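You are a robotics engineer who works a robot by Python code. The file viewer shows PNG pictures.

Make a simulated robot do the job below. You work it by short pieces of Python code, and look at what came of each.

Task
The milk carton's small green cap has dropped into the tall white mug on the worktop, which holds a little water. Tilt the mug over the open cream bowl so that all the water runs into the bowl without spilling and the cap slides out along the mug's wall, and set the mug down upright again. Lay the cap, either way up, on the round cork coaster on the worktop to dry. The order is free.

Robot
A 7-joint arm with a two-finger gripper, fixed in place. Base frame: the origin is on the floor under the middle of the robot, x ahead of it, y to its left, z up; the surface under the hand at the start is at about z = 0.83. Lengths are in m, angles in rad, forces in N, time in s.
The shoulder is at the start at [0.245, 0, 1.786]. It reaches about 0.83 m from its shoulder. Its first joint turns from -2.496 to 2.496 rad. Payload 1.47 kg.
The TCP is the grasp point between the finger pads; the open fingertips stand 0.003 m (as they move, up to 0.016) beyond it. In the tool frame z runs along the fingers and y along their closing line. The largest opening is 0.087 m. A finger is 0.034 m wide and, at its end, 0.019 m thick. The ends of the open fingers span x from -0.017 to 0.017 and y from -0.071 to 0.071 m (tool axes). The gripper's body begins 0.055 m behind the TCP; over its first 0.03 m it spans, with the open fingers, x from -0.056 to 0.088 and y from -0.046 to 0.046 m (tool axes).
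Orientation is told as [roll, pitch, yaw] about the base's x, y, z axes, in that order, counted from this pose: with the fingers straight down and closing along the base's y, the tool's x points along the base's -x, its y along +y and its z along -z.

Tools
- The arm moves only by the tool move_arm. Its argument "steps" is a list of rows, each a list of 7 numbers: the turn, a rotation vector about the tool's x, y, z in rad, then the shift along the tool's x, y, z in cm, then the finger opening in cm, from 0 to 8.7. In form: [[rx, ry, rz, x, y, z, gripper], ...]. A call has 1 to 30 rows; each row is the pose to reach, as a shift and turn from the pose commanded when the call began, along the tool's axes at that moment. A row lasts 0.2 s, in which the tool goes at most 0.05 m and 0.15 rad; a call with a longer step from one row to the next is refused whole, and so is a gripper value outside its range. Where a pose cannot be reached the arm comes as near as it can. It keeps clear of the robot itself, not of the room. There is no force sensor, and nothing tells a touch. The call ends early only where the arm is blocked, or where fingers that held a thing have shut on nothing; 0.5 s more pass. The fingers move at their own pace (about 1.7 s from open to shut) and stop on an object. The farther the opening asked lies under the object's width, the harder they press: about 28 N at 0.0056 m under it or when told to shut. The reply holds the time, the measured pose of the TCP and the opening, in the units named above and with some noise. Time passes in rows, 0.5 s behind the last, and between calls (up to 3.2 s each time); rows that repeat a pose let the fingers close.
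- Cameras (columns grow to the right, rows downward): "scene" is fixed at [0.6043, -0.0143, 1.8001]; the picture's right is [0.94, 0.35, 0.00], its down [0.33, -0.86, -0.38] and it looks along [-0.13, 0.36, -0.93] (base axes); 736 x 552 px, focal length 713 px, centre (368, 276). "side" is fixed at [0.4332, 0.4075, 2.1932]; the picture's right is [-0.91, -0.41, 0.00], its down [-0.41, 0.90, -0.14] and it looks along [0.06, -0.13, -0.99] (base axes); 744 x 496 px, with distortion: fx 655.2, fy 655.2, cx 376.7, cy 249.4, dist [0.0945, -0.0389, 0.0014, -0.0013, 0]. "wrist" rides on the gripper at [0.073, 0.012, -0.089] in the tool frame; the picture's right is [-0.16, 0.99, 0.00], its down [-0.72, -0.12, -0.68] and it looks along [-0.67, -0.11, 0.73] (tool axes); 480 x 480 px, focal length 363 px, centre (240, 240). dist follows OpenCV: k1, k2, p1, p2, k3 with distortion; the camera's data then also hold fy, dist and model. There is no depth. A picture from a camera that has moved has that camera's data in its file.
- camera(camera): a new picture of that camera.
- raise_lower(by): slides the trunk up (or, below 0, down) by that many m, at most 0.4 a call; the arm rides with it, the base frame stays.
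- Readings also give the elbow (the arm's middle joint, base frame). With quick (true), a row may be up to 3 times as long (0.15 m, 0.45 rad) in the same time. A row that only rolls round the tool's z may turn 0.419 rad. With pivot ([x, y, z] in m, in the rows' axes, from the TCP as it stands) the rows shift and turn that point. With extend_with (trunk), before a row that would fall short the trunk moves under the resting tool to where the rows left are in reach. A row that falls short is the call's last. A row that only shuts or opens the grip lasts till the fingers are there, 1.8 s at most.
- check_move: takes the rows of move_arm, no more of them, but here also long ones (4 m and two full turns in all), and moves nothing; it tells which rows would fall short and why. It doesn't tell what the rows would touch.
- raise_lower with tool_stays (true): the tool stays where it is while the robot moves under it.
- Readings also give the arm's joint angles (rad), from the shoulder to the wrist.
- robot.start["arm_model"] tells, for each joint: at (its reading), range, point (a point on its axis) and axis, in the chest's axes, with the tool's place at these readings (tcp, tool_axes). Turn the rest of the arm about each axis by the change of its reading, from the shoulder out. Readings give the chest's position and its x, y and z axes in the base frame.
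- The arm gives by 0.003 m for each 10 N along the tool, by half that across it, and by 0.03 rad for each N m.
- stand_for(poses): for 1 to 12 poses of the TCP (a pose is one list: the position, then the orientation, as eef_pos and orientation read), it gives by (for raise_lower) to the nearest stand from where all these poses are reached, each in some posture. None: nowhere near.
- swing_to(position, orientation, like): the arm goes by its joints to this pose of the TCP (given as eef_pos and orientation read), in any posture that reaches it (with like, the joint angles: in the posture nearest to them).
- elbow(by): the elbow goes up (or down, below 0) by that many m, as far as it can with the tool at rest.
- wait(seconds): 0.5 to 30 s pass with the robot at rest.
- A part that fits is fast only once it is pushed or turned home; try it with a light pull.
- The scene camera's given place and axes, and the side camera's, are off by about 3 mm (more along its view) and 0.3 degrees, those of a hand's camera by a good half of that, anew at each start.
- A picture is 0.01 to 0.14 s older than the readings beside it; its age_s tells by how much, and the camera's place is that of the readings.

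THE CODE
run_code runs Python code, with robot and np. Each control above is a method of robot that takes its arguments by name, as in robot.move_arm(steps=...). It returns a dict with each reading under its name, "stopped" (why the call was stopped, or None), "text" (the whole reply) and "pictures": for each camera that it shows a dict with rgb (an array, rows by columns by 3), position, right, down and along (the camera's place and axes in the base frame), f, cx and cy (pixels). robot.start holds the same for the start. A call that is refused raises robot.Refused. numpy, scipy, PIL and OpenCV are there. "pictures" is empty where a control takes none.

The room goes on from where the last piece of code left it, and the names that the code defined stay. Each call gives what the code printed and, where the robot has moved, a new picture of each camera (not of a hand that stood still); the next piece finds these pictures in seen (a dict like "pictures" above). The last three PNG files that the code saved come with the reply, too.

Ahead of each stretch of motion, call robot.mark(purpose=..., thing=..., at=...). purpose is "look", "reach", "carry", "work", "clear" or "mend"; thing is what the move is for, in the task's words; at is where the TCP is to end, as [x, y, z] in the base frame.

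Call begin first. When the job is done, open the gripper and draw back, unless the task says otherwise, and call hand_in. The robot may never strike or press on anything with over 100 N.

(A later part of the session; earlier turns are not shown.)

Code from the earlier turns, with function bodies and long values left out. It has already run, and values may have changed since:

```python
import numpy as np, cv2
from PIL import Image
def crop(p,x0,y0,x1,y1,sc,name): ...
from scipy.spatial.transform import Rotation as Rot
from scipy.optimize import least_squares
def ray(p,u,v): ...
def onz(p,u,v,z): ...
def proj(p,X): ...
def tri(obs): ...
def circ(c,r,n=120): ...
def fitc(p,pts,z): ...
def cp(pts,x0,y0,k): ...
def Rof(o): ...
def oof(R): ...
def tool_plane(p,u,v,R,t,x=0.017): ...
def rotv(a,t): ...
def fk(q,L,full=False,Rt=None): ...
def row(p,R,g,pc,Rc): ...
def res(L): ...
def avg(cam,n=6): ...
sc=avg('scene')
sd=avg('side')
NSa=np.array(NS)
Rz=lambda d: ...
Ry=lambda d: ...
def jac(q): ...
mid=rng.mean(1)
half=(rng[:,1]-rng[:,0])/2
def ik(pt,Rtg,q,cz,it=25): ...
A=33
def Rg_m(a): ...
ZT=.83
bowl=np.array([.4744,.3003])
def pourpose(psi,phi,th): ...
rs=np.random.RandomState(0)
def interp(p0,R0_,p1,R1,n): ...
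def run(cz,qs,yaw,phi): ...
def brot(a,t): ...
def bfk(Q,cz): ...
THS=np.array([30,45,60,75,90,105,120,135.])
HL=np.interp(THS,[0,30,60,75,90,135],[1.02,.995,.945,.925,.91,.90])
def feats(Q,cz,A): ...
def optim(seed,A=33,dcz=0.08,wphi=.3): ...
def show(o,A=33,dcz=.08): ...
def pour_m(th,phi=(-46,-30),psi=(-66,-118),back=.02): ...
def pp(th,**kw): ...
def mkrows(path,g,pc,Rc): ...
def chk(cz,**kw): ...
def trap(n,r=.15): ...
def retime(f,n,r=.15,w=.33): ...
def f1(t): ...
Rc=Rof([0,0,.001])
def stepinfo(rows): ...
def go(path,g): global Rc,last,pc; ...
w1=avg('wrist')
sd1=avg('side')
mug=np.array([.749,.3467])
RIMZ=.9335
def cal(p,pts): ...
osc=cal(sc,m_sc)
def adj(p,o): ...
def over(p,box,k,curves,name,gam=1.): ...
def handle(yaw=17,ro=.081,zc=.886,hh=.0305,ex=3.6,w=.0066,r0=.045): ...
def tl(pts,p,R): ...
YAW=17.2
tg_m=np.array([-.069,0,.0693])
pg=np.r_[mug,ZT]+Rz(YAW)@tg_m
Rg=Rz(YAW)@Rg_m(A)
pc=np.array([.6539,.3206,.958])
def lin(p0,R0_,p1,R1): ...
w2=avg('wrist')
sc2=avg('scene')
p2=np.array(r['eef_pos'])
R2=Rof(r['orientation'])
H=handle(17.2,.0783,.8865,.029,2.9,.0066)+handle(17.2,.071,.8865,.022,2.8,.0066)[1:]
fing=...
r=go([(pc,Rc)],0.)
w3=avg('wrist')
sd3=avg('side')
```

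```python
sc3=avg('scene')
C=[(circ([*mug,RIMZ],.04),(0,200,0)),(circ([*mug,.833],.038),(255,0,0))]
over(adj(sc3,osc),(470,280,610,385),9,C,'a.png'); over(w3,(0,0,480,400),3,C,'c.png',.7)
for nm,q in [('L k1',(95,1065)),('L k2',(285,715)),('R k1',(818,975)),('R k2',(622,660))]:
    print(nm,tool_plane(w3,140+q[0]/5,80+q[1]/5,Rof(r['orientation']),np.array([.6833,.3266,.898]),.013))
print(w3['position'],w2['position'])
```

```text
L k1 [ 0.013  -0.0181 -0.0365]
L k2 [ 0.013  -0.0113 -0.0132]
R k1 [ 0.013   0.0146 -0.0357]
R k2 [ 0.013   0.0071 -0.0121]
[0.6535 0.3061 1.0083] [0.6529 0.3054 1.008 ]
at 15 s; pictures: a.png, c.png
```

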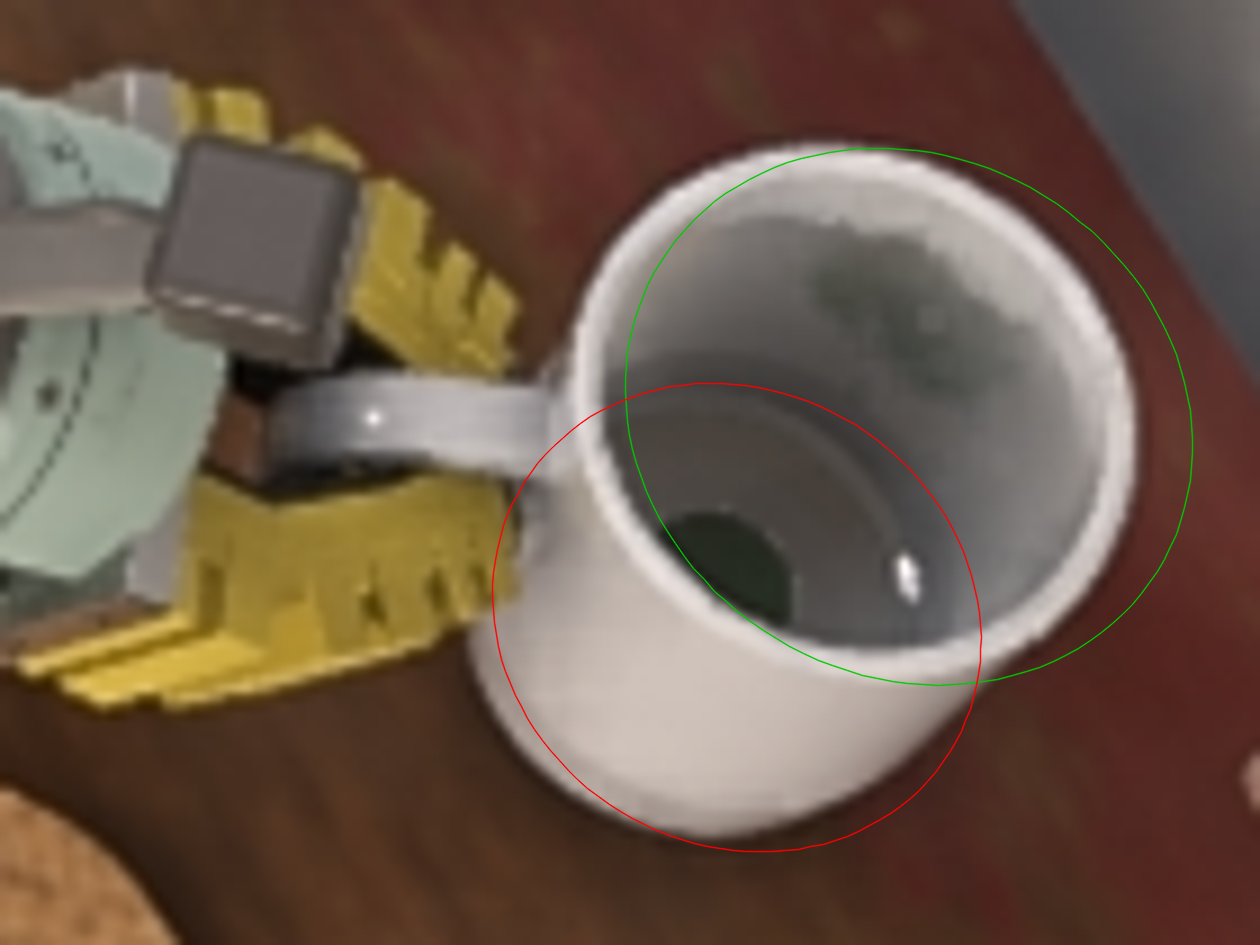

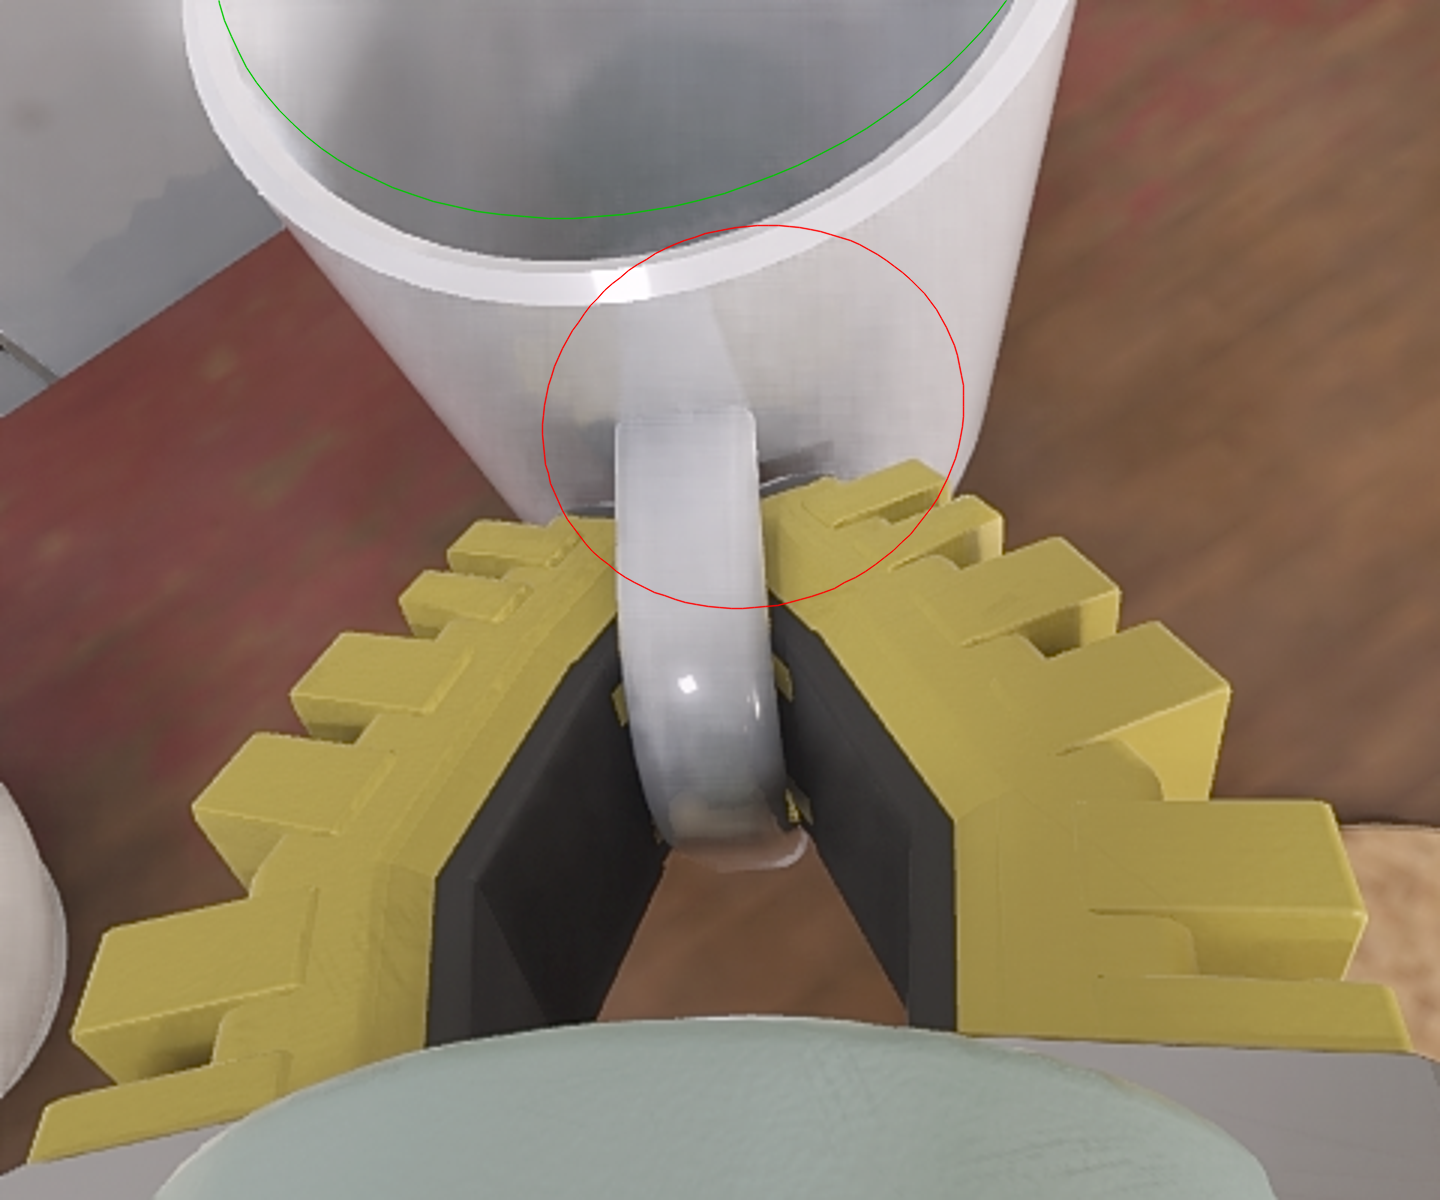

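```python
from scipy.ndimage import map_coordinates, gaussian_filter
def snap(p,pts,w=2.5):
    im=gaussian_filter(p['rgb'].astype(float),(.7,.7,0)); pts=np.array(pts,float); out=[]
    T=np.gradient(pts,axis=0); T/=np.linalg.norm(T,axis=1)[:,None]
    for q,t in zip(pts,T):
        n=np.array([-t[1],t[0]]); ss=np.arange(-w,w+.01,.1); pr=0
        for k in(-1,0,1):
            X=q+k*t+ss[:,None]*n; pr=pr+np.stack([map_coordinates(im[...,c],[X[:,1]-.5,X[:,0]-.5],order=1,mode='nearest') for c in range(3)],1)
        g=gaussian_filter(np.linalg.norm(np.gradient(pr,axis=0),axis=1),4); out.append(q+ss[np.argmax(g)]*n)
    return np.array(out)
RR=.0402
def mugres(x,obs,rb=.0395,tap=.0):
    c=x[:3]; a=np.array([x[3],x[4],1.]); a/=np.linalg.norm(a); res=[]
    for p,rim,sides,wt in obs:
        o=p['position']
        for u,v in rim:
            d=ray(p,u,v); X=o+d*((c-o)@a)/(d@a); res.append(wt*(np.linalg.norm(X-c)-RR))
        for u,v in sides:
            d=ray(p,u,v); n=np.cross(d,a); nn=np.linalg.norm(n); h=np.cross(c-o,d)@n/nn**2
            res.append(wt*(abs((c-o)@n)/nn-(rb+tap*h)))
    return np.array(res)*1000
rim3=snap(w3,cp([(184,15),(195,85),(250,178),(335,245),(450,287),(570,304),(700,292),(820,254),(920,195),(1000,120),(1062,25)],0,0,3))
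sd3_=np.r_[snap(w3,cp([(320,262),(400,362),(490,475)],0,0,3)),snap(w3,cp([(1058,90),(1025,240),(992,390)],0,0,3))]
rim2=snap(w2,[(78,8),(100,30),(130,52),(165,65),(200,68),(240,61),(275,46),(305,26),(328,6)],3.5)
sd2_=np.r_[snap(w2,[(95,43),(125,86),(160,135)],4),snap(w2,[(346,25),(336,72),(327,115)],4)]
f2=least_squares(lambda y:mugres(np.r_[y[:3],0,0],[(w2,rim2,sd2_,1)],y[3],y[4]),[*mug,RIMZ,.04,0]); print(f2.x,f2.fun.round(2))
RB,TAP=f2.x[3:]
w3b=dict(w3); 
for k in['position','right','down','along']: w3b[k]=w2[k]
f3=least_squares(lambda y:mugres(y,[(w3b,rim3,sd3_,1)],RB,TAP),[*mug,RIMZ,0,0]); print(f3.x,f3.fun.round(2))
f3=least_squares(lambda y:mugres(y,[(w2,rim2,sd2_,1)],RB,TAP),[*mug,RIMZ,0,0]); print(f3.x,f3.fun.round(2))
print('cap now',tri([(sc,470+722/9,280+578/9),(sd,215+37,215+37)]))
```

```text
[0.7525 0.3473 0.9294 0.0426 0.022 ] [ 1.18 -1.78 -1.81  0.63  0.31  0.08  0.12  0.36  0.67  0.13  0.31  0.65 -0.51 -0.34 -0.24]
[ 0.7399  0.344   0.9359 -0.06   -0.0282] [ 0.01  0.48  0.71  0.49  0.15 -0.18 -0.36 -0.15  0.14  0.24  1.37 -1.36 -0.7   0.44 -1.42 -0.59  0.7 ]
[ 0.7518  0.3465  0.9311 -0.0067 -0.0228] [ 0.93 -1.48 -1.26  1.06  0.56  0.07 -0.15 -0.11  0.06  0.16  0.12  0.11 -0.79 -0.11  0.65]
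cap now (array([0.7409, 0.346 , 0.8472]), [array([1.6, 0.1]), array([1. , 0.2])])
at 15 s; pictures: none, as the robot has not moved
```

```python
def samples(p,c,a,w=4,hr=(-.012,-.075),rb=.0392):
    a=a/np.linalg.norm(a); e1=p['position']-c; e1-=a*(e1@a); D=np.linalg.norm(e1); e1/=D; e2=np.cross(a,e1)
    t=np.radians(np.linspace(-110,110,70)); U=proj(p,c+RR*(np.cos(t)[:,None]*e1+np.sin(t)[:,None]*e2)); U=U[(U[:,1]>5)&(U[:,0]>5)]
    rim=snap(p,U,w) if len(U)>2 else np.zeros((0,2)); S=[]
    for sg in(1,-1):
        al=np.arccos(rb/D); U=proj(p,c+rb*(np.cos(al)*e1+sg*np.sin(al)*e2)+np.linspace(*hr,18)[:,None]*a); U=U[U[:,1]>5]; S.append(snap(p,U,w+2))
    return rim,np.vstack(S)
def fitmug(p,x,ws=(4,3,2,2),**kw):
    x=np.array(x,float)
    for w in ws:
        rim,S=samples(p,x[:3],np.array([x[3],x[4],1.]),w,**kw)
        f=least_squares(lambda y:mugres(y,[(p,rim,S,1)],RB,TAP),x,loss='cauchy',f_scale=.2); x=f.x
    return x,np.median(np.abs(f.fun)),rim,S
y=np.array([.7485,.3465,.934,.7485,.3465,.934,.04,.015])
for w in(4,3,2,2):
    ob=[[(p,*samples(p,c,np.array([0,0,1.]),w),1)] for p,c in[(w1,y[:3]),(w2,y[3:6])]]
    f=least_squares(lambda y:np.r_[mugres(np.r_[y[:3],0,0],ob[0],y[6],y[7]),mugres(np.r_[y[3:6],0,0],ob[1],y[6],y[7])],y,loss='cauchy',f_scale=.2); y=f.x
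print(y,np.median(np.abs(f.fun))); RB,TAP=y[6:]
print(fitmug(w1,[*y[:3],0,0])[:2]); x2=fitmug(w2,[*y[3:6],0,0]); print(x2[:2])
x3=fitmug(w3b,[.7399,.344,.9359,-.04,-.01]); print(x3[:2])
ims=[]
for p,x in[(w2,x2),(w3b,x3)]:
    im=cv2.resize(p['rgb'][:200,40:380],None,fx=3,fy=3,interpolation=cv2.INTER_CUBIC)
    for u,v in np.r_[x[2],x[3]]: cv2.circle(im,(int((u-40)*3),int(v*3)),2,(255,0,0),-1)
    ims.append(im)
Image.fromarray(np.vstack(ims)).save('a.png')
```

```text
[0.7476 0.3459 0.9351 0.7472 0.3456 0.9357 0.0401 0.0132] 0.04488173279033891
(array([ 0.7476,  0.3459,  0.9351,  0.0001, -0.0009]), np.float64(0.041437888311166016))
(array([ 0.7472,  0.3455,  0.9358,  0.0002, -0.0023]), np.float64(0.015260990432724997))
(array([ 0.7387,  0.3436,  0.9358, -0.0041, -0.0029]), np.float64(0.02458795785802853))
at 15 s; pictures: a.png
```

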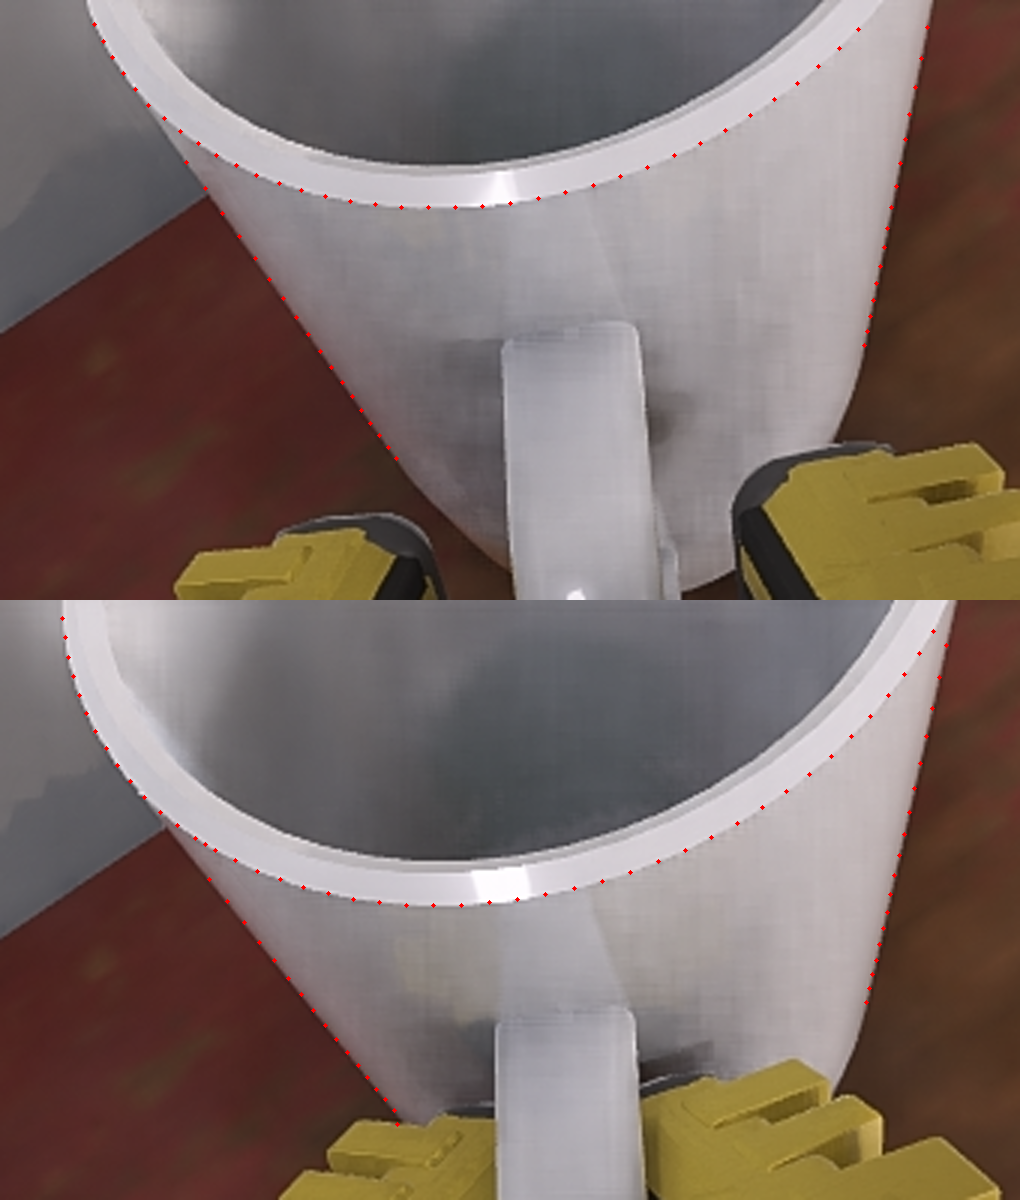

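```python
def camtool(p):
    q=dict(p); q['position']=CT['position']; 
    for k in['right','down','along']: q[k]=CT[k]
    return q
CT={k:R2.T@w2[k] for k in['right','down','along']}; CT['position']=np.array([.0728,.0124,-.0893]); print(CT)
I3=np.eye(3);Z3=np.zeros(3)
def tp(q,x,x0=140,y0=80,k=5): return tool_plane(camtool(w3),x0+q[0]/k,y0+q[1]/k,I3,Z3,x)
for a,b in[((690,476),(868,395)),((780,551),(960,458)),((905,675),(1130,560)),((48,518),(215,540))]:
    A_,B_=tp(a,.017),tp(b,.017); print(A_,B_,np.degrees(np.arctan2((B_-A_)[2],abs((B_-A_)[1]))))
print('tip corners',tp((828,366),.017),tp((90,466),.017),tp((690,392),.012),tp((235,452),.012))
over(w3,(170,140,310,300),8,[],'a.png',.5); over(w2,(140,150,230,300),8,[],'b.png',.5)
```

```text
{'right': array([-0.1583,  0.9874,  0.0013]), 'down': array([-0.7235, -0.1152, -0.6807]), 'along': array([-0.6719, -0.1087,  0.7326]), 'position': array([ 0.0728,  0.0124, -0.0893])}
[ 0.017   0.0139 -0.0041] [0.017  0.0244 0.0017] 28.711657567375138
[ 0.017   0.0179 -0.0121] [ 0.017   0.0282 -0.0059] 31.364816432874
[ 0.017   0.0225 -0.0231] [ 0.017   0.0344 -0.0165] 28.95437841500679
[ 0.017  -0.0237  0.0006] [ 0.017  -0.013  -0.0041] -23.617672058490477
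tip corners [0.017  0.0227 0.0054] [ 0.017  -0.022   0.0058] [0.012  0.0148 0.0131] [ 0.012  -0.0151  0.0135]
at 15 s; pictures: a.png, b.png
```

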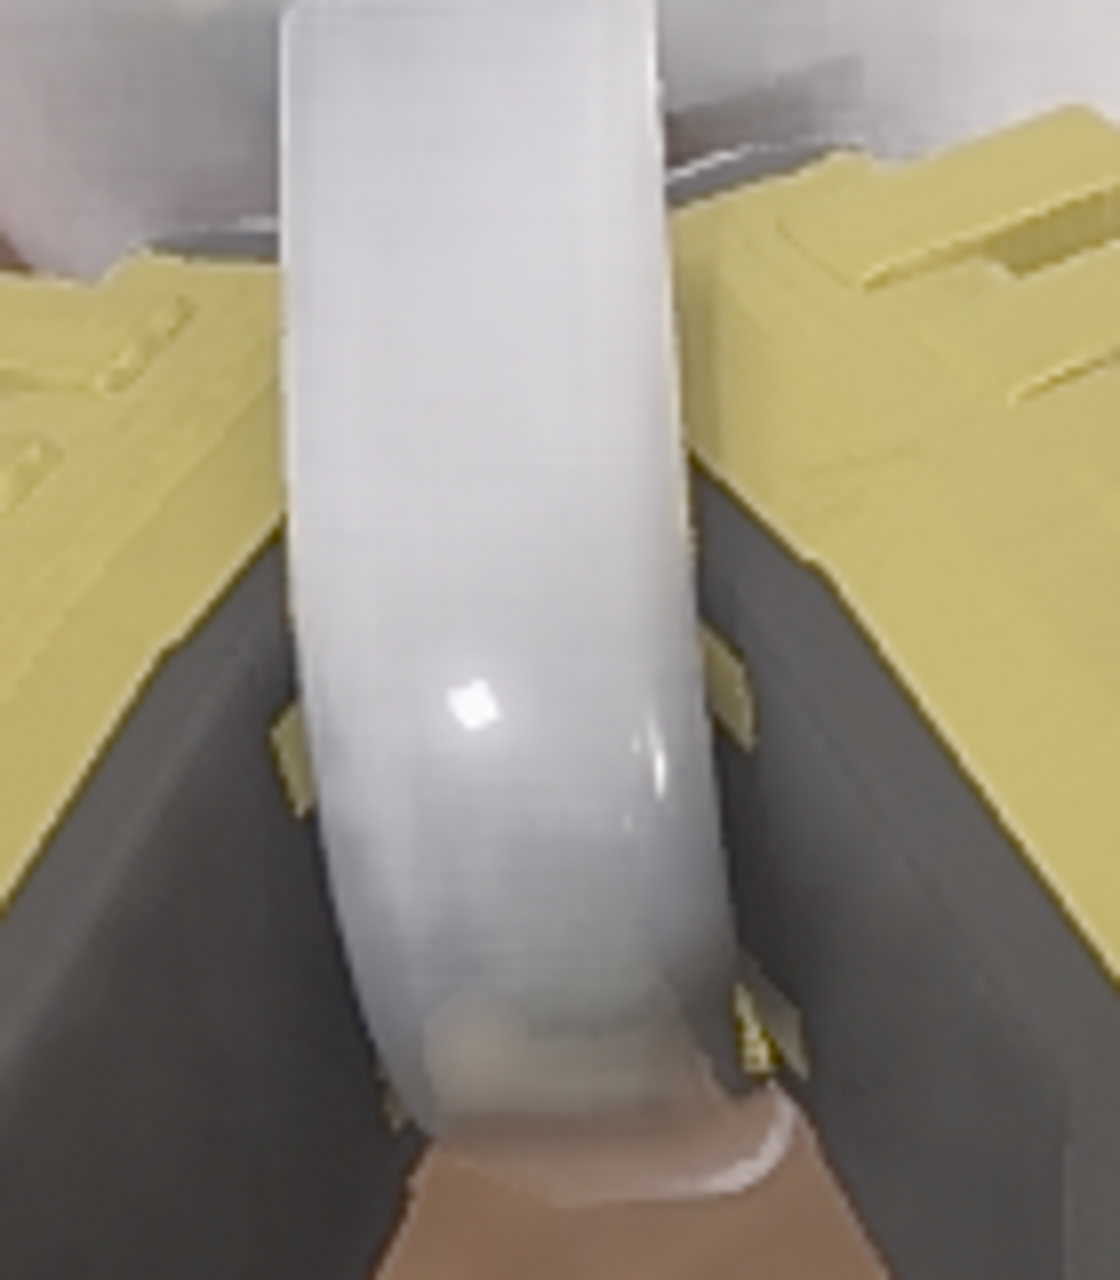

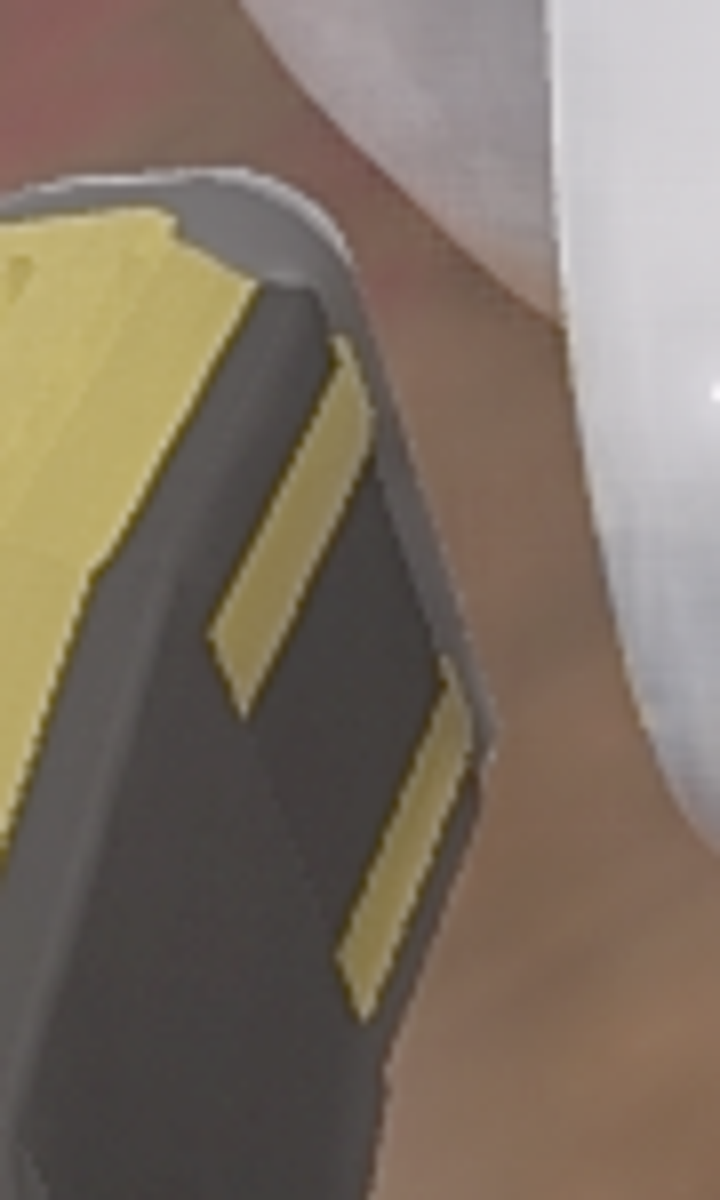

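```python
pgrip=pc.copy()
robot.mark(purpose='carry',thing='tall white mug',at=list(map(float,pp(30)[0])))
r=go(retime(lin(pc,Rc,pc+[0,0,.022],Rc),5,.4),0.)
w4=avg('wrist',3)
```

```text
time: 16.5
eef_pos: [0.6841, 0.3254, 0.9199]
orientation: [-0.006, 0.995, -2.848]
finger_gap: 0.0
joint angles: [-0.803, 0.194, -0.009, 0.229, -0.714, -0.23, -2.265]
elbow: [0.3953, 0.1627, 1.0536]
joints allow a turn about the tool's z of: [5.236, -0.873]
trunk travel left (down, up): [-0.71, 0.53]
chest position: [0.0, -0.0002, 1.3349]
chest axes: [[1.0, 0.0, -0.0002], [0.0, 1.0, -0.0001], [0.0002, 0.0001, 1.0]]
err [ 0.001  -0.0009 -0.0014] [ 0.0032  0.0008 -0.0016]
at 17 s; pictures: scene, wrist, side
```

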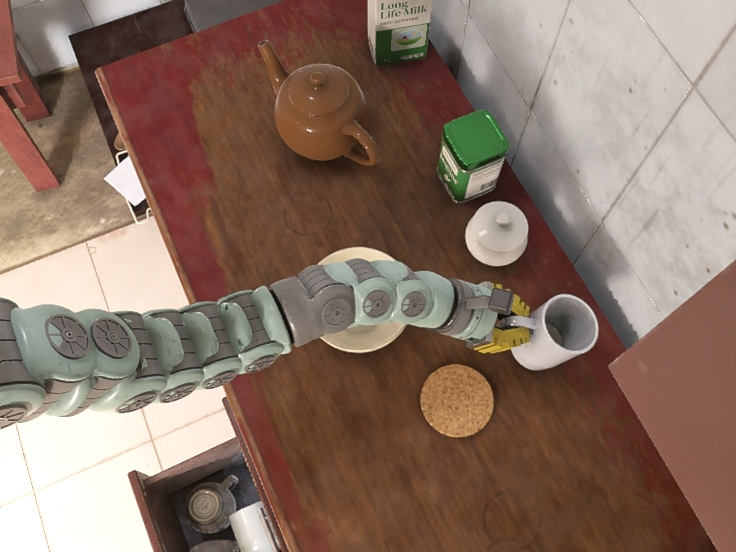

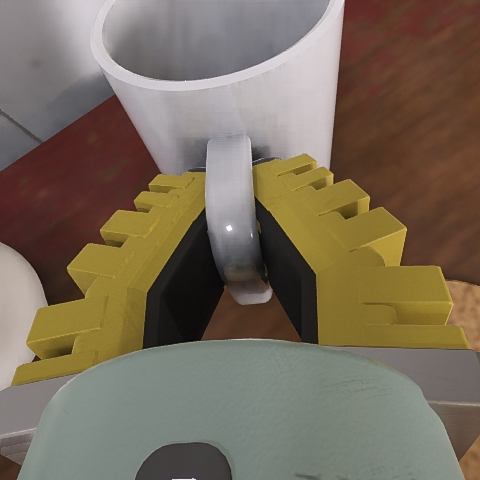

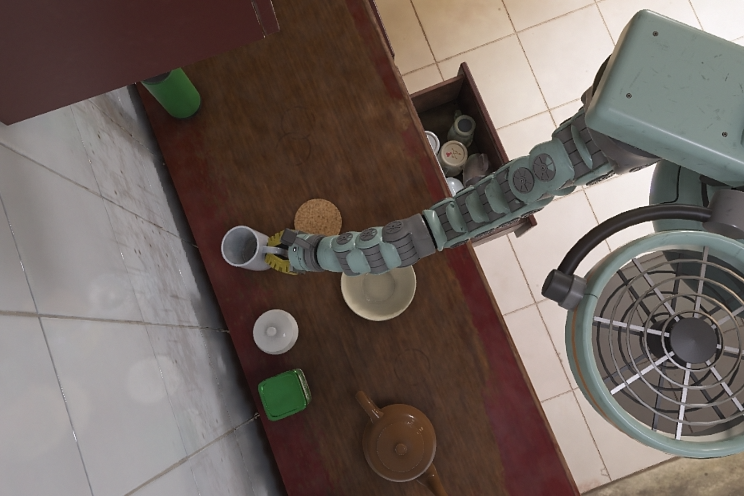

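```python
rim0=[(91,35),(100,63),(130,84),(175,91),(225,84),(275,65),(315,35),(334,8)]; S0=[(120,100),(155,158),(341,50),(333,150)]
x=least_squares(lambda y:mugres(y,[(w4,rim0,S0,1)],RB,TAP),[.745,.345,.945,.2,.06]).x
x4=fitmug(w4,x); print(x4[:2])
a=np.r_[x4[0][3:],1];a/=np.linalg.norm(a); t=np.arccos(a[2]); print('tilt',np.degrees(t),'lowest',x4[0][2]-.1057*np.cos(t)-.036*np.sin(t))
over(w4,(170,120,310,320),7,[],'a.png',.6)
```

```text
(array([0.7448, 0.3472, 0.9395, 0.2591, 0.0946]), np.float64(0.04674247148055838))
tilt 15.423503699523645 lowest 0.8279845158026283
at 17 s; pictures: a.png
```

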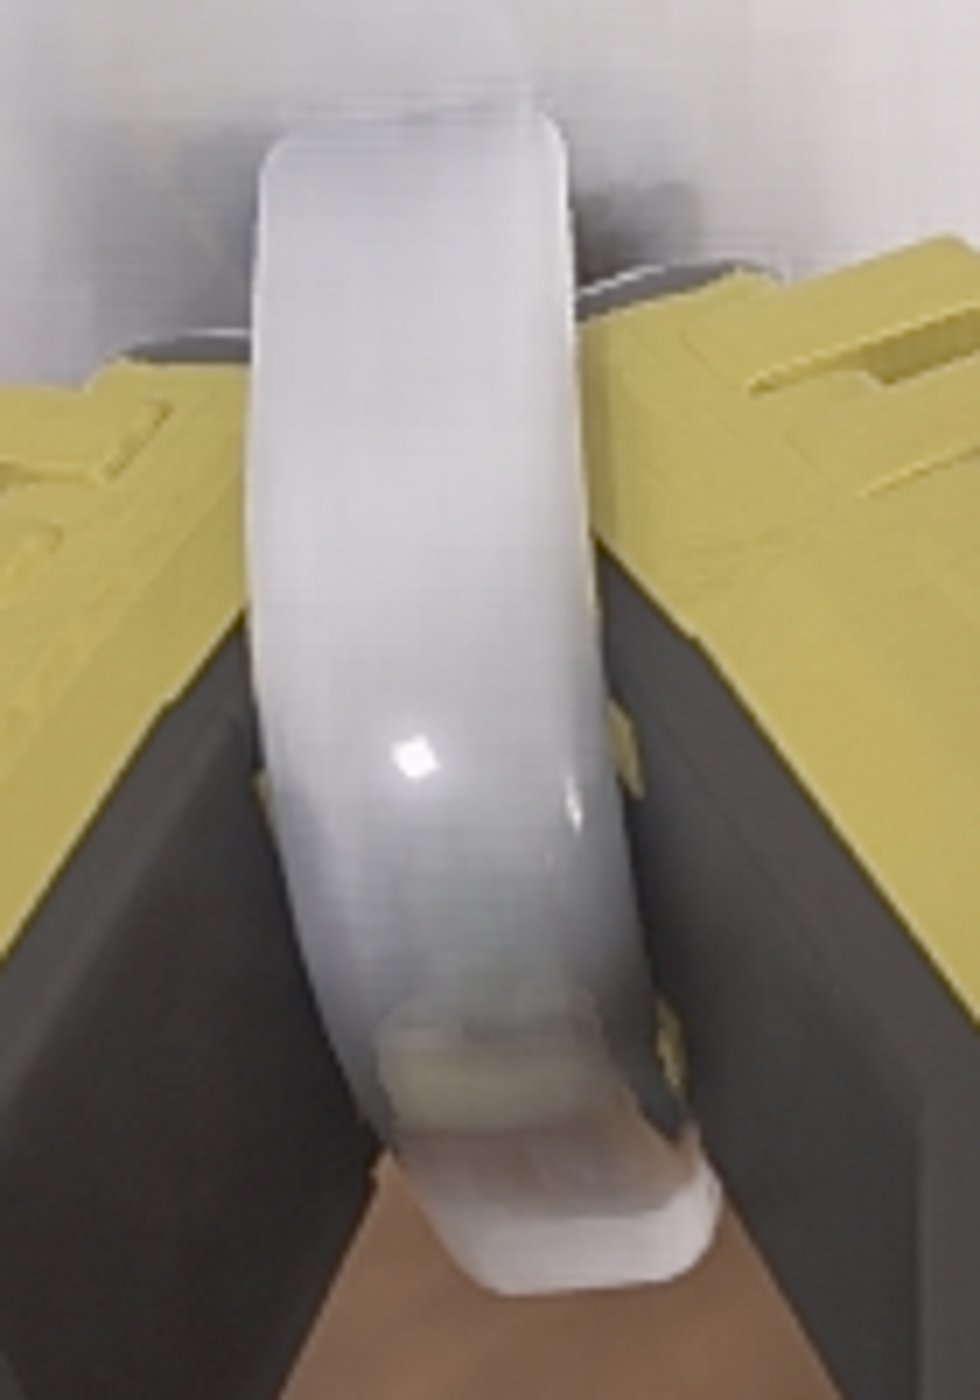

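```python
def pair(p,a,b,x0,y0,k):
    pt=camtool(p)
    f=lambda c:(tool_plane(pt,x0+a[0]/k,y0+a[1]/k,I3,Z3,c[0])-tool_plane(pt,x0+b[0]/k,y0+b[1]/k,I3,Z3,-c[0]))[1:]*1000
    c=least_squares(f,[.008]); return tool_plane(pt,x0+a[0]/k,y0+a[1]/k,I3,Z3,c.x[0]),c.fun
print('gap32 rear',pair(w2,(228,678),(352,990),140,150,8)); print('gap32 front',pair(w2,(352,375),(458,690),140,150,8))
print('stripe edges',pair(w2,(208,637),(365,1022),140,150,8),pair(w2,(246,716),(337,958),140,150,8))
def hcurve(ro=.0725,hh=.0235,ex=2.8,r0=.045):
    t=np.linspace(-np.pi/2,np.pi/2,200); r=r0+(ro-r0)*np.abs(np.cos(t))**(2/ex); z=-.047+hh*np.sign(t)*np.abs(np.sin(t))**(2/ex)
    return np.c_[-r,np.full(len(r),.0046),z]
def mugR(x,yaw=17.2):
    a=np.r_[x[3:5],1];a/=np.linalg.norm(a); y=Rz(yaw)@[0,1,0]; X=np.cross(y,a);X/=np.linalg.norm(X); return np.c_[X,np.cross(a,X),a]
def tcp_from_cam(p):
    R=np.c_[p['right'],p['down'],p['along']]@np.linalg.inv(np.c_[CT['right'],CT['down'],CT['along']]); return p['position']-R@CT['position'],R
for nm,p,x in[('before',w2,x2[0]),('shut',w3b,x3[0]),('lifted',w4,x4[0])]:
    t_,R_=tcp_from_cam(p); Hc=(hcurve()@mugR(x).T+x[:3]-t_)@R_; Hc[:,1]=.0046; Hc=Hc[Hc[:,2]<.02]
    o=np.argsort(Hc[:,0]); print(nm,'inner edge z at x=-17..17:',np.interp([-.017,-.013,-.0075,0,.0075,.013,.017],Hc[o,0],Hc[o,2]))
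    for xc in(-.0075,.0075):
        c=np.array([xc,.0095,.0055]); d=np.array([0,np.sin(.49),-np.cos(.49)]); s_=np.clip((Hc-c)@d,0,.02)
        cw=R_@c+t_-x[:3]; a=mugR(x)[:,2]
        print('   ',xc,'handle clear %.4f'%(np.linalg.norm(Hc-c-s_[:,None]*d,axis=1).min()-.0115),'wall clear %.4f'%(np.linalg.norm(cw-a*(cw@a))-.0095-.0396))
over(sd1,(268,250,308,285),25,[],'a.png',.5); over(sd1,(272,220,312,250),25,[],'b.png',.5)
```

```text
gap32 rear (array([ 0.0083, -0.0184, -0.0134]), array([-0.0116, -0.0047]))
gap32 front (array([ 0.0085, -0.0159,  0.0038]), array([-0.1287, -0.039 ]))
stripe edges (array([ 0.0103, -0.0186, -0.0134]), array([-0.1329, -0.0541])) (array([ 0.0064, -0.0183, -0.0133]), array([0.1533, 0.0622]))
before inner edge z at x=-17..17: [ 0.004   0.0011 -0.0023 -0.0052 -0.0047 -0.0018  0.0019]
    -0.0075 handle clear -0.0038 wall clear 0.0171
    0.0075 handle clear -0.0025 wall clear 0.0090
shut inner edge z at x=-17..17: [-0.0065 -0.009  -0.0116 -0.0123 -0.0093 -0.0042  0.0012]
    -0.0075 handle clear 0.0006 wall clear 0.0087
    0.0075 handle clear -0.0011 wall clear 0.0006
lifted inner edge z at x=-17..17: [-0.0101 -0.0114 -0.0126 -0.0123 -0.0077  0.0013  0.0085]
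    -0.0075 handle clear 0.0013 wall clear 0.0064
    0.0075 handle clear -0.0032 wall clear 0.0020
at 17 s; pictures: a.png, b.png
```

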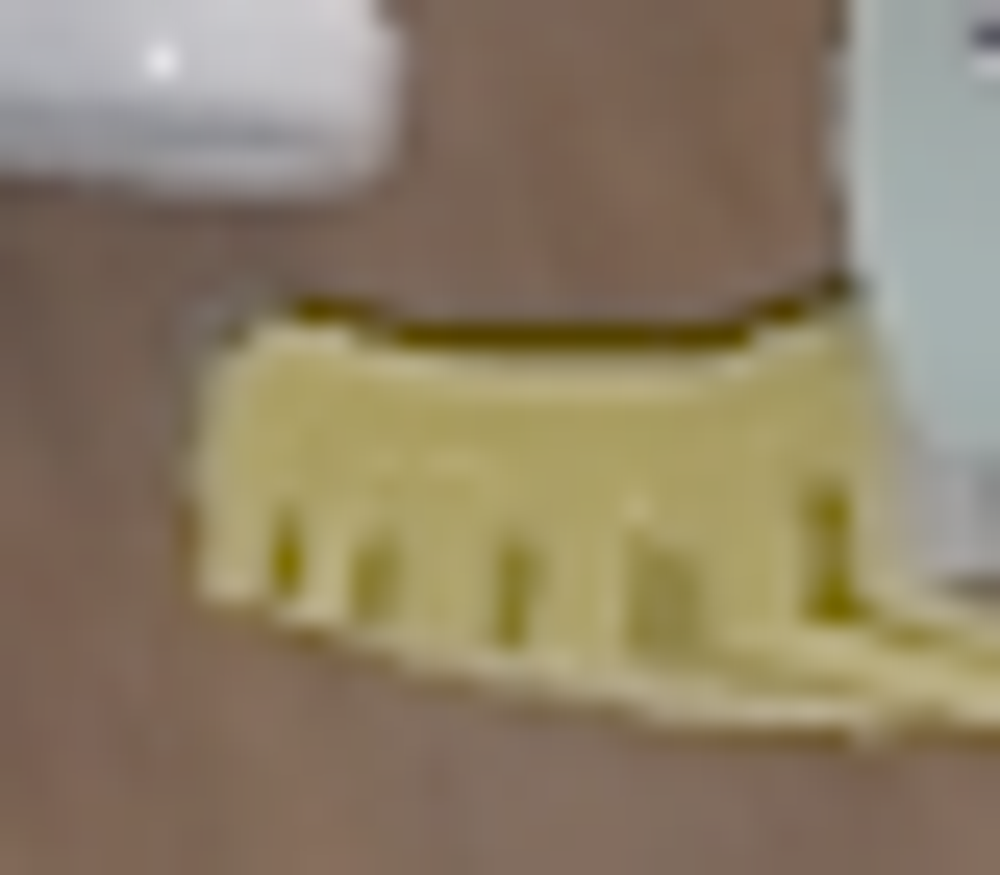

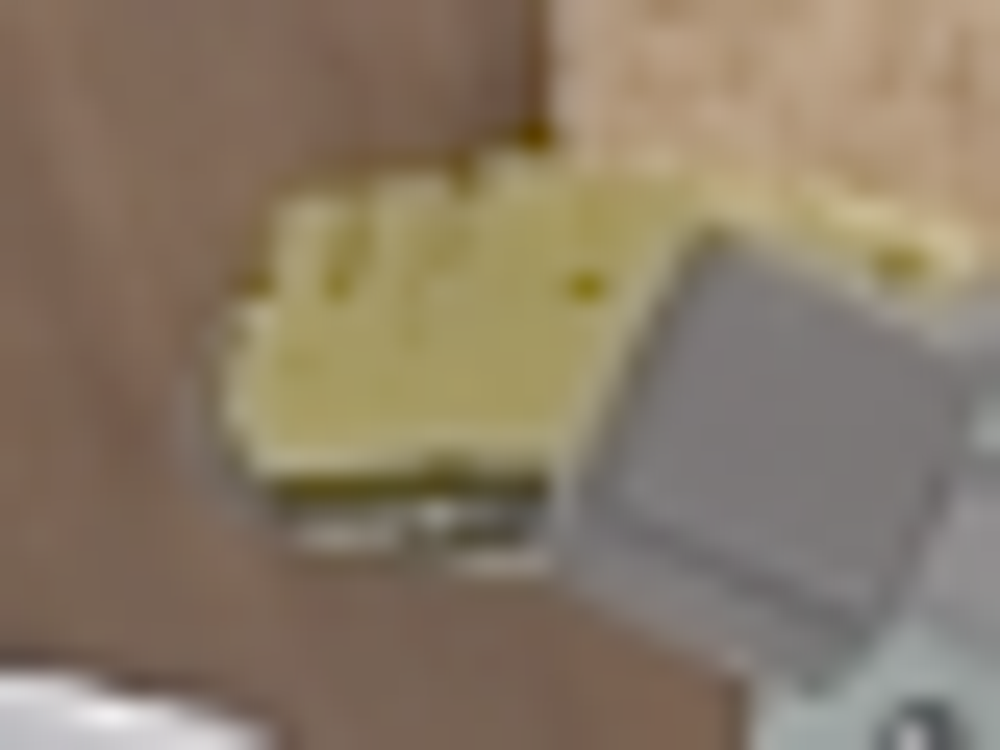

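```python
Rm4=mugR(x4[0]); edge=x4[0][:3]+Rm4@[.034,0,-.104]; print('edge',edge)
mug2=(edge-Rz(17.2)@[.034,0,0])[:2]; print(mug2)
Rg_old=Rg_m; tg_old=tg_m.copy()
def Rg_m(a): return Rz(90)@Rg_old(a)
A=18; tg_m=np.array([-.0745,-.005,.0585]); pg=np.r_[mug2,ZT]+Rz(16.5)@tg_m; Rg=Rz(17.2)@Rg_m(A)
qnow=np.array(r['joint angles'])
for cz in [1.40,1.335,1.28,1.22]:
    sols=[]
    for k in range(25):
        q,e,pts=ik(pg,Rg,qnow if k==0 else mid+half*rs.uniform(-.7,.7,7),cz,100)
        if e<1e-3 and all(np.abs(q-x).max()>.5 for x in sols): sols.append(q); print(cz,k,q.round(2),np.abs((q-mid)/half).max().round(2),pts[:,2].min().round(3))
```

```text
edge [0.7501 0.3474 0.8302]
[0.7176 0.3374]
at 17 s; pictures: none, as the robot has not moved
```

```python
def bik(pt,Rtg,cz,Q,it=60,lim=.97):
    Q=Q.copy();n=len(Q)
    for i in range(it):
        E=np.r_[np.zeros((1,7)),np.eye(7)]*1e-6*half
        p,R,pts=bfk((Q[None]+E[:,None]).reshape(-1,7),cz)
        e=np.c_[pt-p,.2*Rot.from_matrix(Rtg@R.transpose(0,2,1)).as_rotvec()].reshape(8,n,6)
        J=-((e[1:]-e[0])/1e-6).transpose(1,2,0); u=(Q-mid)/half
        w=np.clip(1.02-np.abs(u)**4,.02,1); Jw=J*w[:,None,:]
        Ji=Jw.transpose(0,2,1)@np.linalg.inv(Jw@J.transpose(0,2,1)+1e-4*np.eye(6))
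        du=(Ji@e[0][...,None])[...,0]+((np.eye(7)-Ji@J)@(-.2*u**5)[...,None])[...,0]*(i<it-8)
        du*=np.minimum(1,.25/np.maximum(np.abs(du).max(1),1e-9))[:,None]; Q=mid+half*np.clip(u+du,-lim,lim)
    return Q,np.linalg.norm(e[0],axis=1),pts[:n,:,2].min(1)
Q0=mid+half*rs.uniform(-.8,.8,(40,7))
print('cz    '+'  '.join('%5d'%y for y in [17,5,-10,-25,-40,-55]))
for cz in [1.335,1.28,1.22,1.16,1.1,1.04]:
    o=[]
    for yaw in [17,5,-10,-25,-40,-55]:
        Q,e,zm=bik(np.r_[mug2,ZT]+Rz(yaw)@tg_m,Rz(yaw)@Rg_m(A),cz,Q0); u=np.abs((Q-mid)/half).max(1); ok=(e<1e-3)&(zm>.9)
        o.append('%5.2f'%u[ok].min() if ok.any() else '   - ')
    print('%.3f'%cz,'  '.join(o))
print(robot.stand_for(poses=[list(map(float,np.r_[pg,oof(Rg)]))])['text'])
```

```text
cz       17      5    -10    -25    -40    -55
1.335    -      -      -    0.71   0.89     - 
1.280    -      -    0.44   0.50   0.48   0.49
1.220    -    0.58   0.50   0.58   0.73   0.68
1.160  0.76   0.68   0.55   0.67   0.80   0.81
1.100  0.73   0.74   0.83     -      -      - 
1.040  0.76     -      -      -      -      - 
by: -0.3
at 20 s; pictures: scene, wrist, side
```

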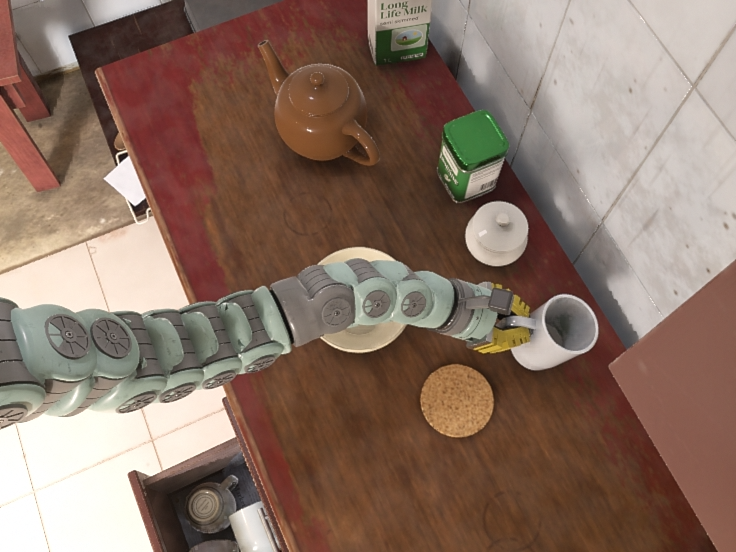

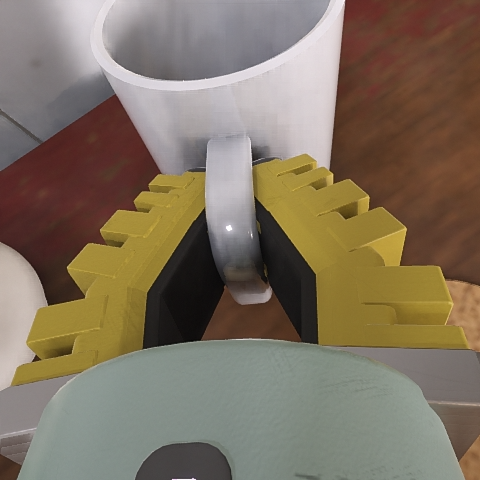

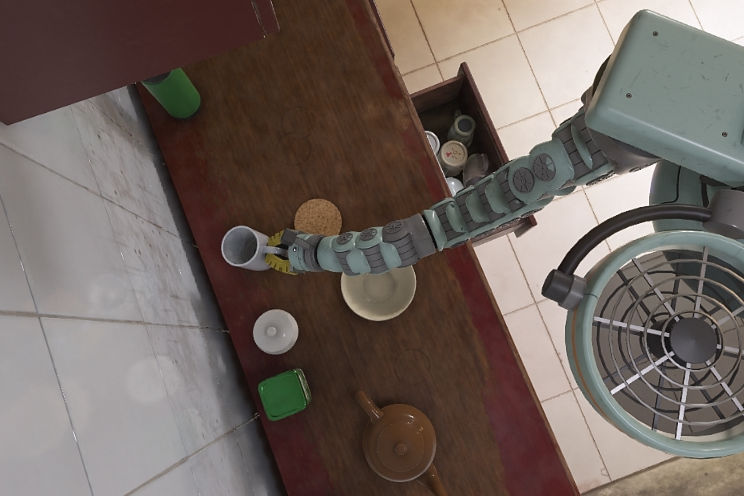

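```python
def optim2(seed,yaw=-8,dcz=0.,wphi=3.,phi0=5,A=18,Qg=None):
    r_=np.random.RandomState(seed); n=len(THS); Rg=Rz(yaw)@Rg_m(A); pg=np.r_[mug2,ZT]+Rz(yaw)@tg_m
    def local(Q,cz):
        m=len(Q)//(n+1); isg=np.tile(np.r_[True,np.zeros(n,bool)],m)
        p,R,pts,th,phi,psi,lip=feats(Q,cz+dcz*(~isg),A)
        T=np.tile(np.r_[0,np.radians(THS)],m);H=np.tile(np.r_[0,HL],m)
        tgt=np.c_[bowl[0]-.02*np.cos(psi),bowl[1]-.02*np.sin(psi),H]
        a=np.c_[100*(lip-tgt),20*(th-T),wphi*(phi-np.radians(phi0)),50*np.maximum(0,.925-pts[:,:,2].min(1))]
        b=np.c_[100*(p-pg),20*Rot.from_matrix(R@Rg.T).as_rotvec()]
        u=(Q-mid)/half
        return np.c_[np.where(isg[:,None],b,a),6*np.maximum(0,np.abs(u)-.75)]
    Q=np.tile(mid+half*r_.uniform(-.7,.7,7),(n+1,1))
    if Qg is not None:
        Q[0]=Qg
        if seed%2==0: Q[1:]=Qg+half*r_.uniform(-.3,.3,7)
    x=np.r_[Q.ravel(),1.27]; W=np.r_[.5,np.ones(n-1)]
    D=np.kron((np.eye(n+1,k=1)-np.eye(n+1))[:n]*W[:,None],np.diag(NSa*1.)); D=np.c_[D,np.zeros(len(D))]
    def fun(x): return np.r_[local(x[:-1].reshape(-1,7),np.full(n+1,x[-1])).ravel(),D@x]
    def jc(x):
        Q=x[:-1].reshape(-1,7); E=np.r_[np.zeros((1,8)),np.eye(8)]*1e-6
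        F=local((Q[None]+E[:,None,:7]).reshape(-1,7),np.repeat(x[-1]+E[:,7],n+1)).reshape(9,n+1,-1)
        G=(F[1:]-F[0])/1e-6; m=F.shape[2]; J=np.zeros(((n+1)*m,len(x)))
        for k in range(n+1): J[k*m:(k+1)*m,k*7:k*7+7]=G[:7,k].T; J[k*m:(k+1)*m,-1]=G[7,k]
        return np.r_[J,D]
    lam=1.;r=fun(x)
    for it in range(120):
        J=jc(x);H=J.T@J;g=J.T@r
        for _ in range(8):
            xn=x-np.linalg.solve(H+lam*np.eye(len(x)),g);rn=fun(xn)
            if rn@rn<r@r: x,r=xn,rn;lam=max(lam/3,1e-3);break
            lam*=4
        if lam>1e9: break
    return r@r,x[-1],x[:-1].reshape(-1,7)
Q,e,zm=bik(np.r_[mug2,ZT]+Rz(-8)@tg_m,Rz(-8)@Rg_m(A),1.26,np.r_[qnow[None],Q0[:10]],100); print(Q[e<1e-3].round(2)); Qg=Q[np.argmax(e<1e-3)]
for dcz in [0,.1,.2]:
    print('dcz',dcz); O=sorted([optim2(k,dcz=dcz,Qg=Qg) for k in range(24)],key=lambda o:o[0]); last_=0
    for o in O[:7]:
        if o[0]-last_>.1: show(o,A=18,dcz=dcz); last_=o[0]
```

```text
[[ 0.32  0.28 -0.35  0.02  1.03 -0.3   1.23]
 [ 0.07  0.23 -0.22  0.14  1.   -0.35  1.44]
 [ 0.19  0.24 -0.29  0.1   0.95 -0.34  1.39]
 [-0.62  0.23  0.18  0.15 -1.52  0.36 -1.67]
 [-0.49  0.23  0.1   0.16  1.49 -0.36  1.5 ]
 [-0.73  0.23  0.24  0.13 -1.42  0.36 -1.71]]
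dcz 0
cost 2.48 cz 1.279 umax 0.79 phi [2. 4. 5. 5. 5. 4. 5. 7.] psi [-65. -65. -67. -68. -70. -71. -73. -78.]
    [-0.27  0.24 -0.03  0.13  1.34 -0.35  1.37] [-1.23  0.07 -0.47  0.42  1.35  0.27  1.38] [-0.88 -0.14 -0.48  0.5   2.27 -0.09  2.37]
cost 4.14 cz 1.308 umax 0.80 phi [0. 2. 3. 3. 4. 3. 2. 4.] psi [ -96. -101. -108. -115. -120. -123. -123. -123.]
    [-0.24  0.34 -0.04 -0.05  1.61 -0.33  0.86] [ 1.02 -0.3  -0.35 -0.1   2.25 -0.46 -0.94] [ 0.5  -0.29 -0.48  0.11  2.19 -0.55  1.5 ]
cost 5.20 cz 1.299 umax 0.76 phi [5. 5. 5. 5. 5. 5. 6. 9.] psi [-93. -90. -85. -79. -73. -68. -66. -68.]
    [-0.26  0.29 -0.03  0.03  1.49 -0.34  1.09] [-1.61  0.28  0.03  0.21 -1.21 -0.52 -1.13] [-0.83 -0.14 -0.2   0.51 -0.92  0.04 -0.23]
cost 7.61 cz 1.325 umax 0.89 phi [ 4.  3.  4.  4.  4.  1. -2. -3.] psi [66. 60. 53. 43. 31. 18.  7. -4.]
    [-0.33  0.32  0.   -0.03  1.65 -0.33  0.88] [ 0.45  0.53 -0.48 -0.2   0.82 -0.61  1.11] [ 0.64  0.34 -0.4  -0.21  1.5  -0.49  2.66]
dcz 0.1
cost 1.55 cz 1.301 umax 0.80 phi [5. 5. 5. 5. 4. 3. 1. 2.] psi [ 56.  50.  42.  30.  17.   3. -11. -26.]
    [-0.12  0.33 -0.11 -0.03  1.51 -0.32  0.93] [ 0.57  0.42 -0.45 -0.18  0.64 -0.53  1.15] [ 0.72  0.24 -0.3  -0.19  1.47 -0.44  2.41]
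cost 1.90 cz 1.275 umax 0.77 phi [2. 4. 4. 4. 5. 4. 5. 8.] psi [-50. -53. -56. -60. -65. -70. -76. -84.]
    [-0.23  0.24 -0.05  0.14  1.29 -0.35  1.4 ] [-1.04 -0.04 -0.47  0.4   1.33  0.09  1.46] [-0.18 -0.17 -0.42  0.32  2.2  -0.27  2.31]
cost 2.53 cz 1.299 umax 0.76 phi [-0.  4.  5.  5.  5.  5.  5.  6.] psi [ -76.  -81.  -87.  -95. -102. -107. -110. -110.]
    [-0.11  0.32 -0.12 -0.01  1.47 -0.32  0.97] [ 0.56 -0.29 -0.48  0.09  2.04 -0.28 -0.35] [ 0.67 -0.22 -0.31  0.08  2.18 -0.51  1.75]
cost 4.70 cz 1.281 umax 0.76 phi [3. 4. 5. 5. 5. 5. 5. 7.] psi [-19. -21. -24. -29. -34. -40. -46. -54.]
    [-0.46  0.25  0.08  0.12  1.52 -0.35  1.34] [-1.55 -0.17  0.48  0.53 -0.46 -0.22 -1.18] [-0.93 -0.09  0.1   0.36  0.15  0.17 -0.74]
dcz 0.2
cost 0.76 cz 1.237 umax 0.76 phi [5. 5. 5. 4. 4. 4. 4. 6.] psi [ 49.  42.  32.  20.   5.  -9. -24. -41.]
    [ 0.49  0.31 -0.45 -0.02  1.   -0.27  1.24] [ 0.71  0.35 -0.46 -0.18  0.51 -0.48  1.19] [ 0.88  0.16 -0.27 -0.18  1.43 -0.41  2.28]
cost 1.29 cz 1.260 umax 0.76 phi [3. 4. 4. 5. 5. 4. 5. 8.] psi [-36. -42. -49. -55. -62. -68. -73. -79.]
    [-0.08  0.23 -0.14  0.16  1.1  -0.36  1.49] [-0.44 -0.15 -0.44  0.33  1.18 -0.15  1.34] [ 0.27 -0.1  -0.24  0.14  2.15 -0.39  2.28]
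at 20 s; pictures: none, as the robot has not moved
```

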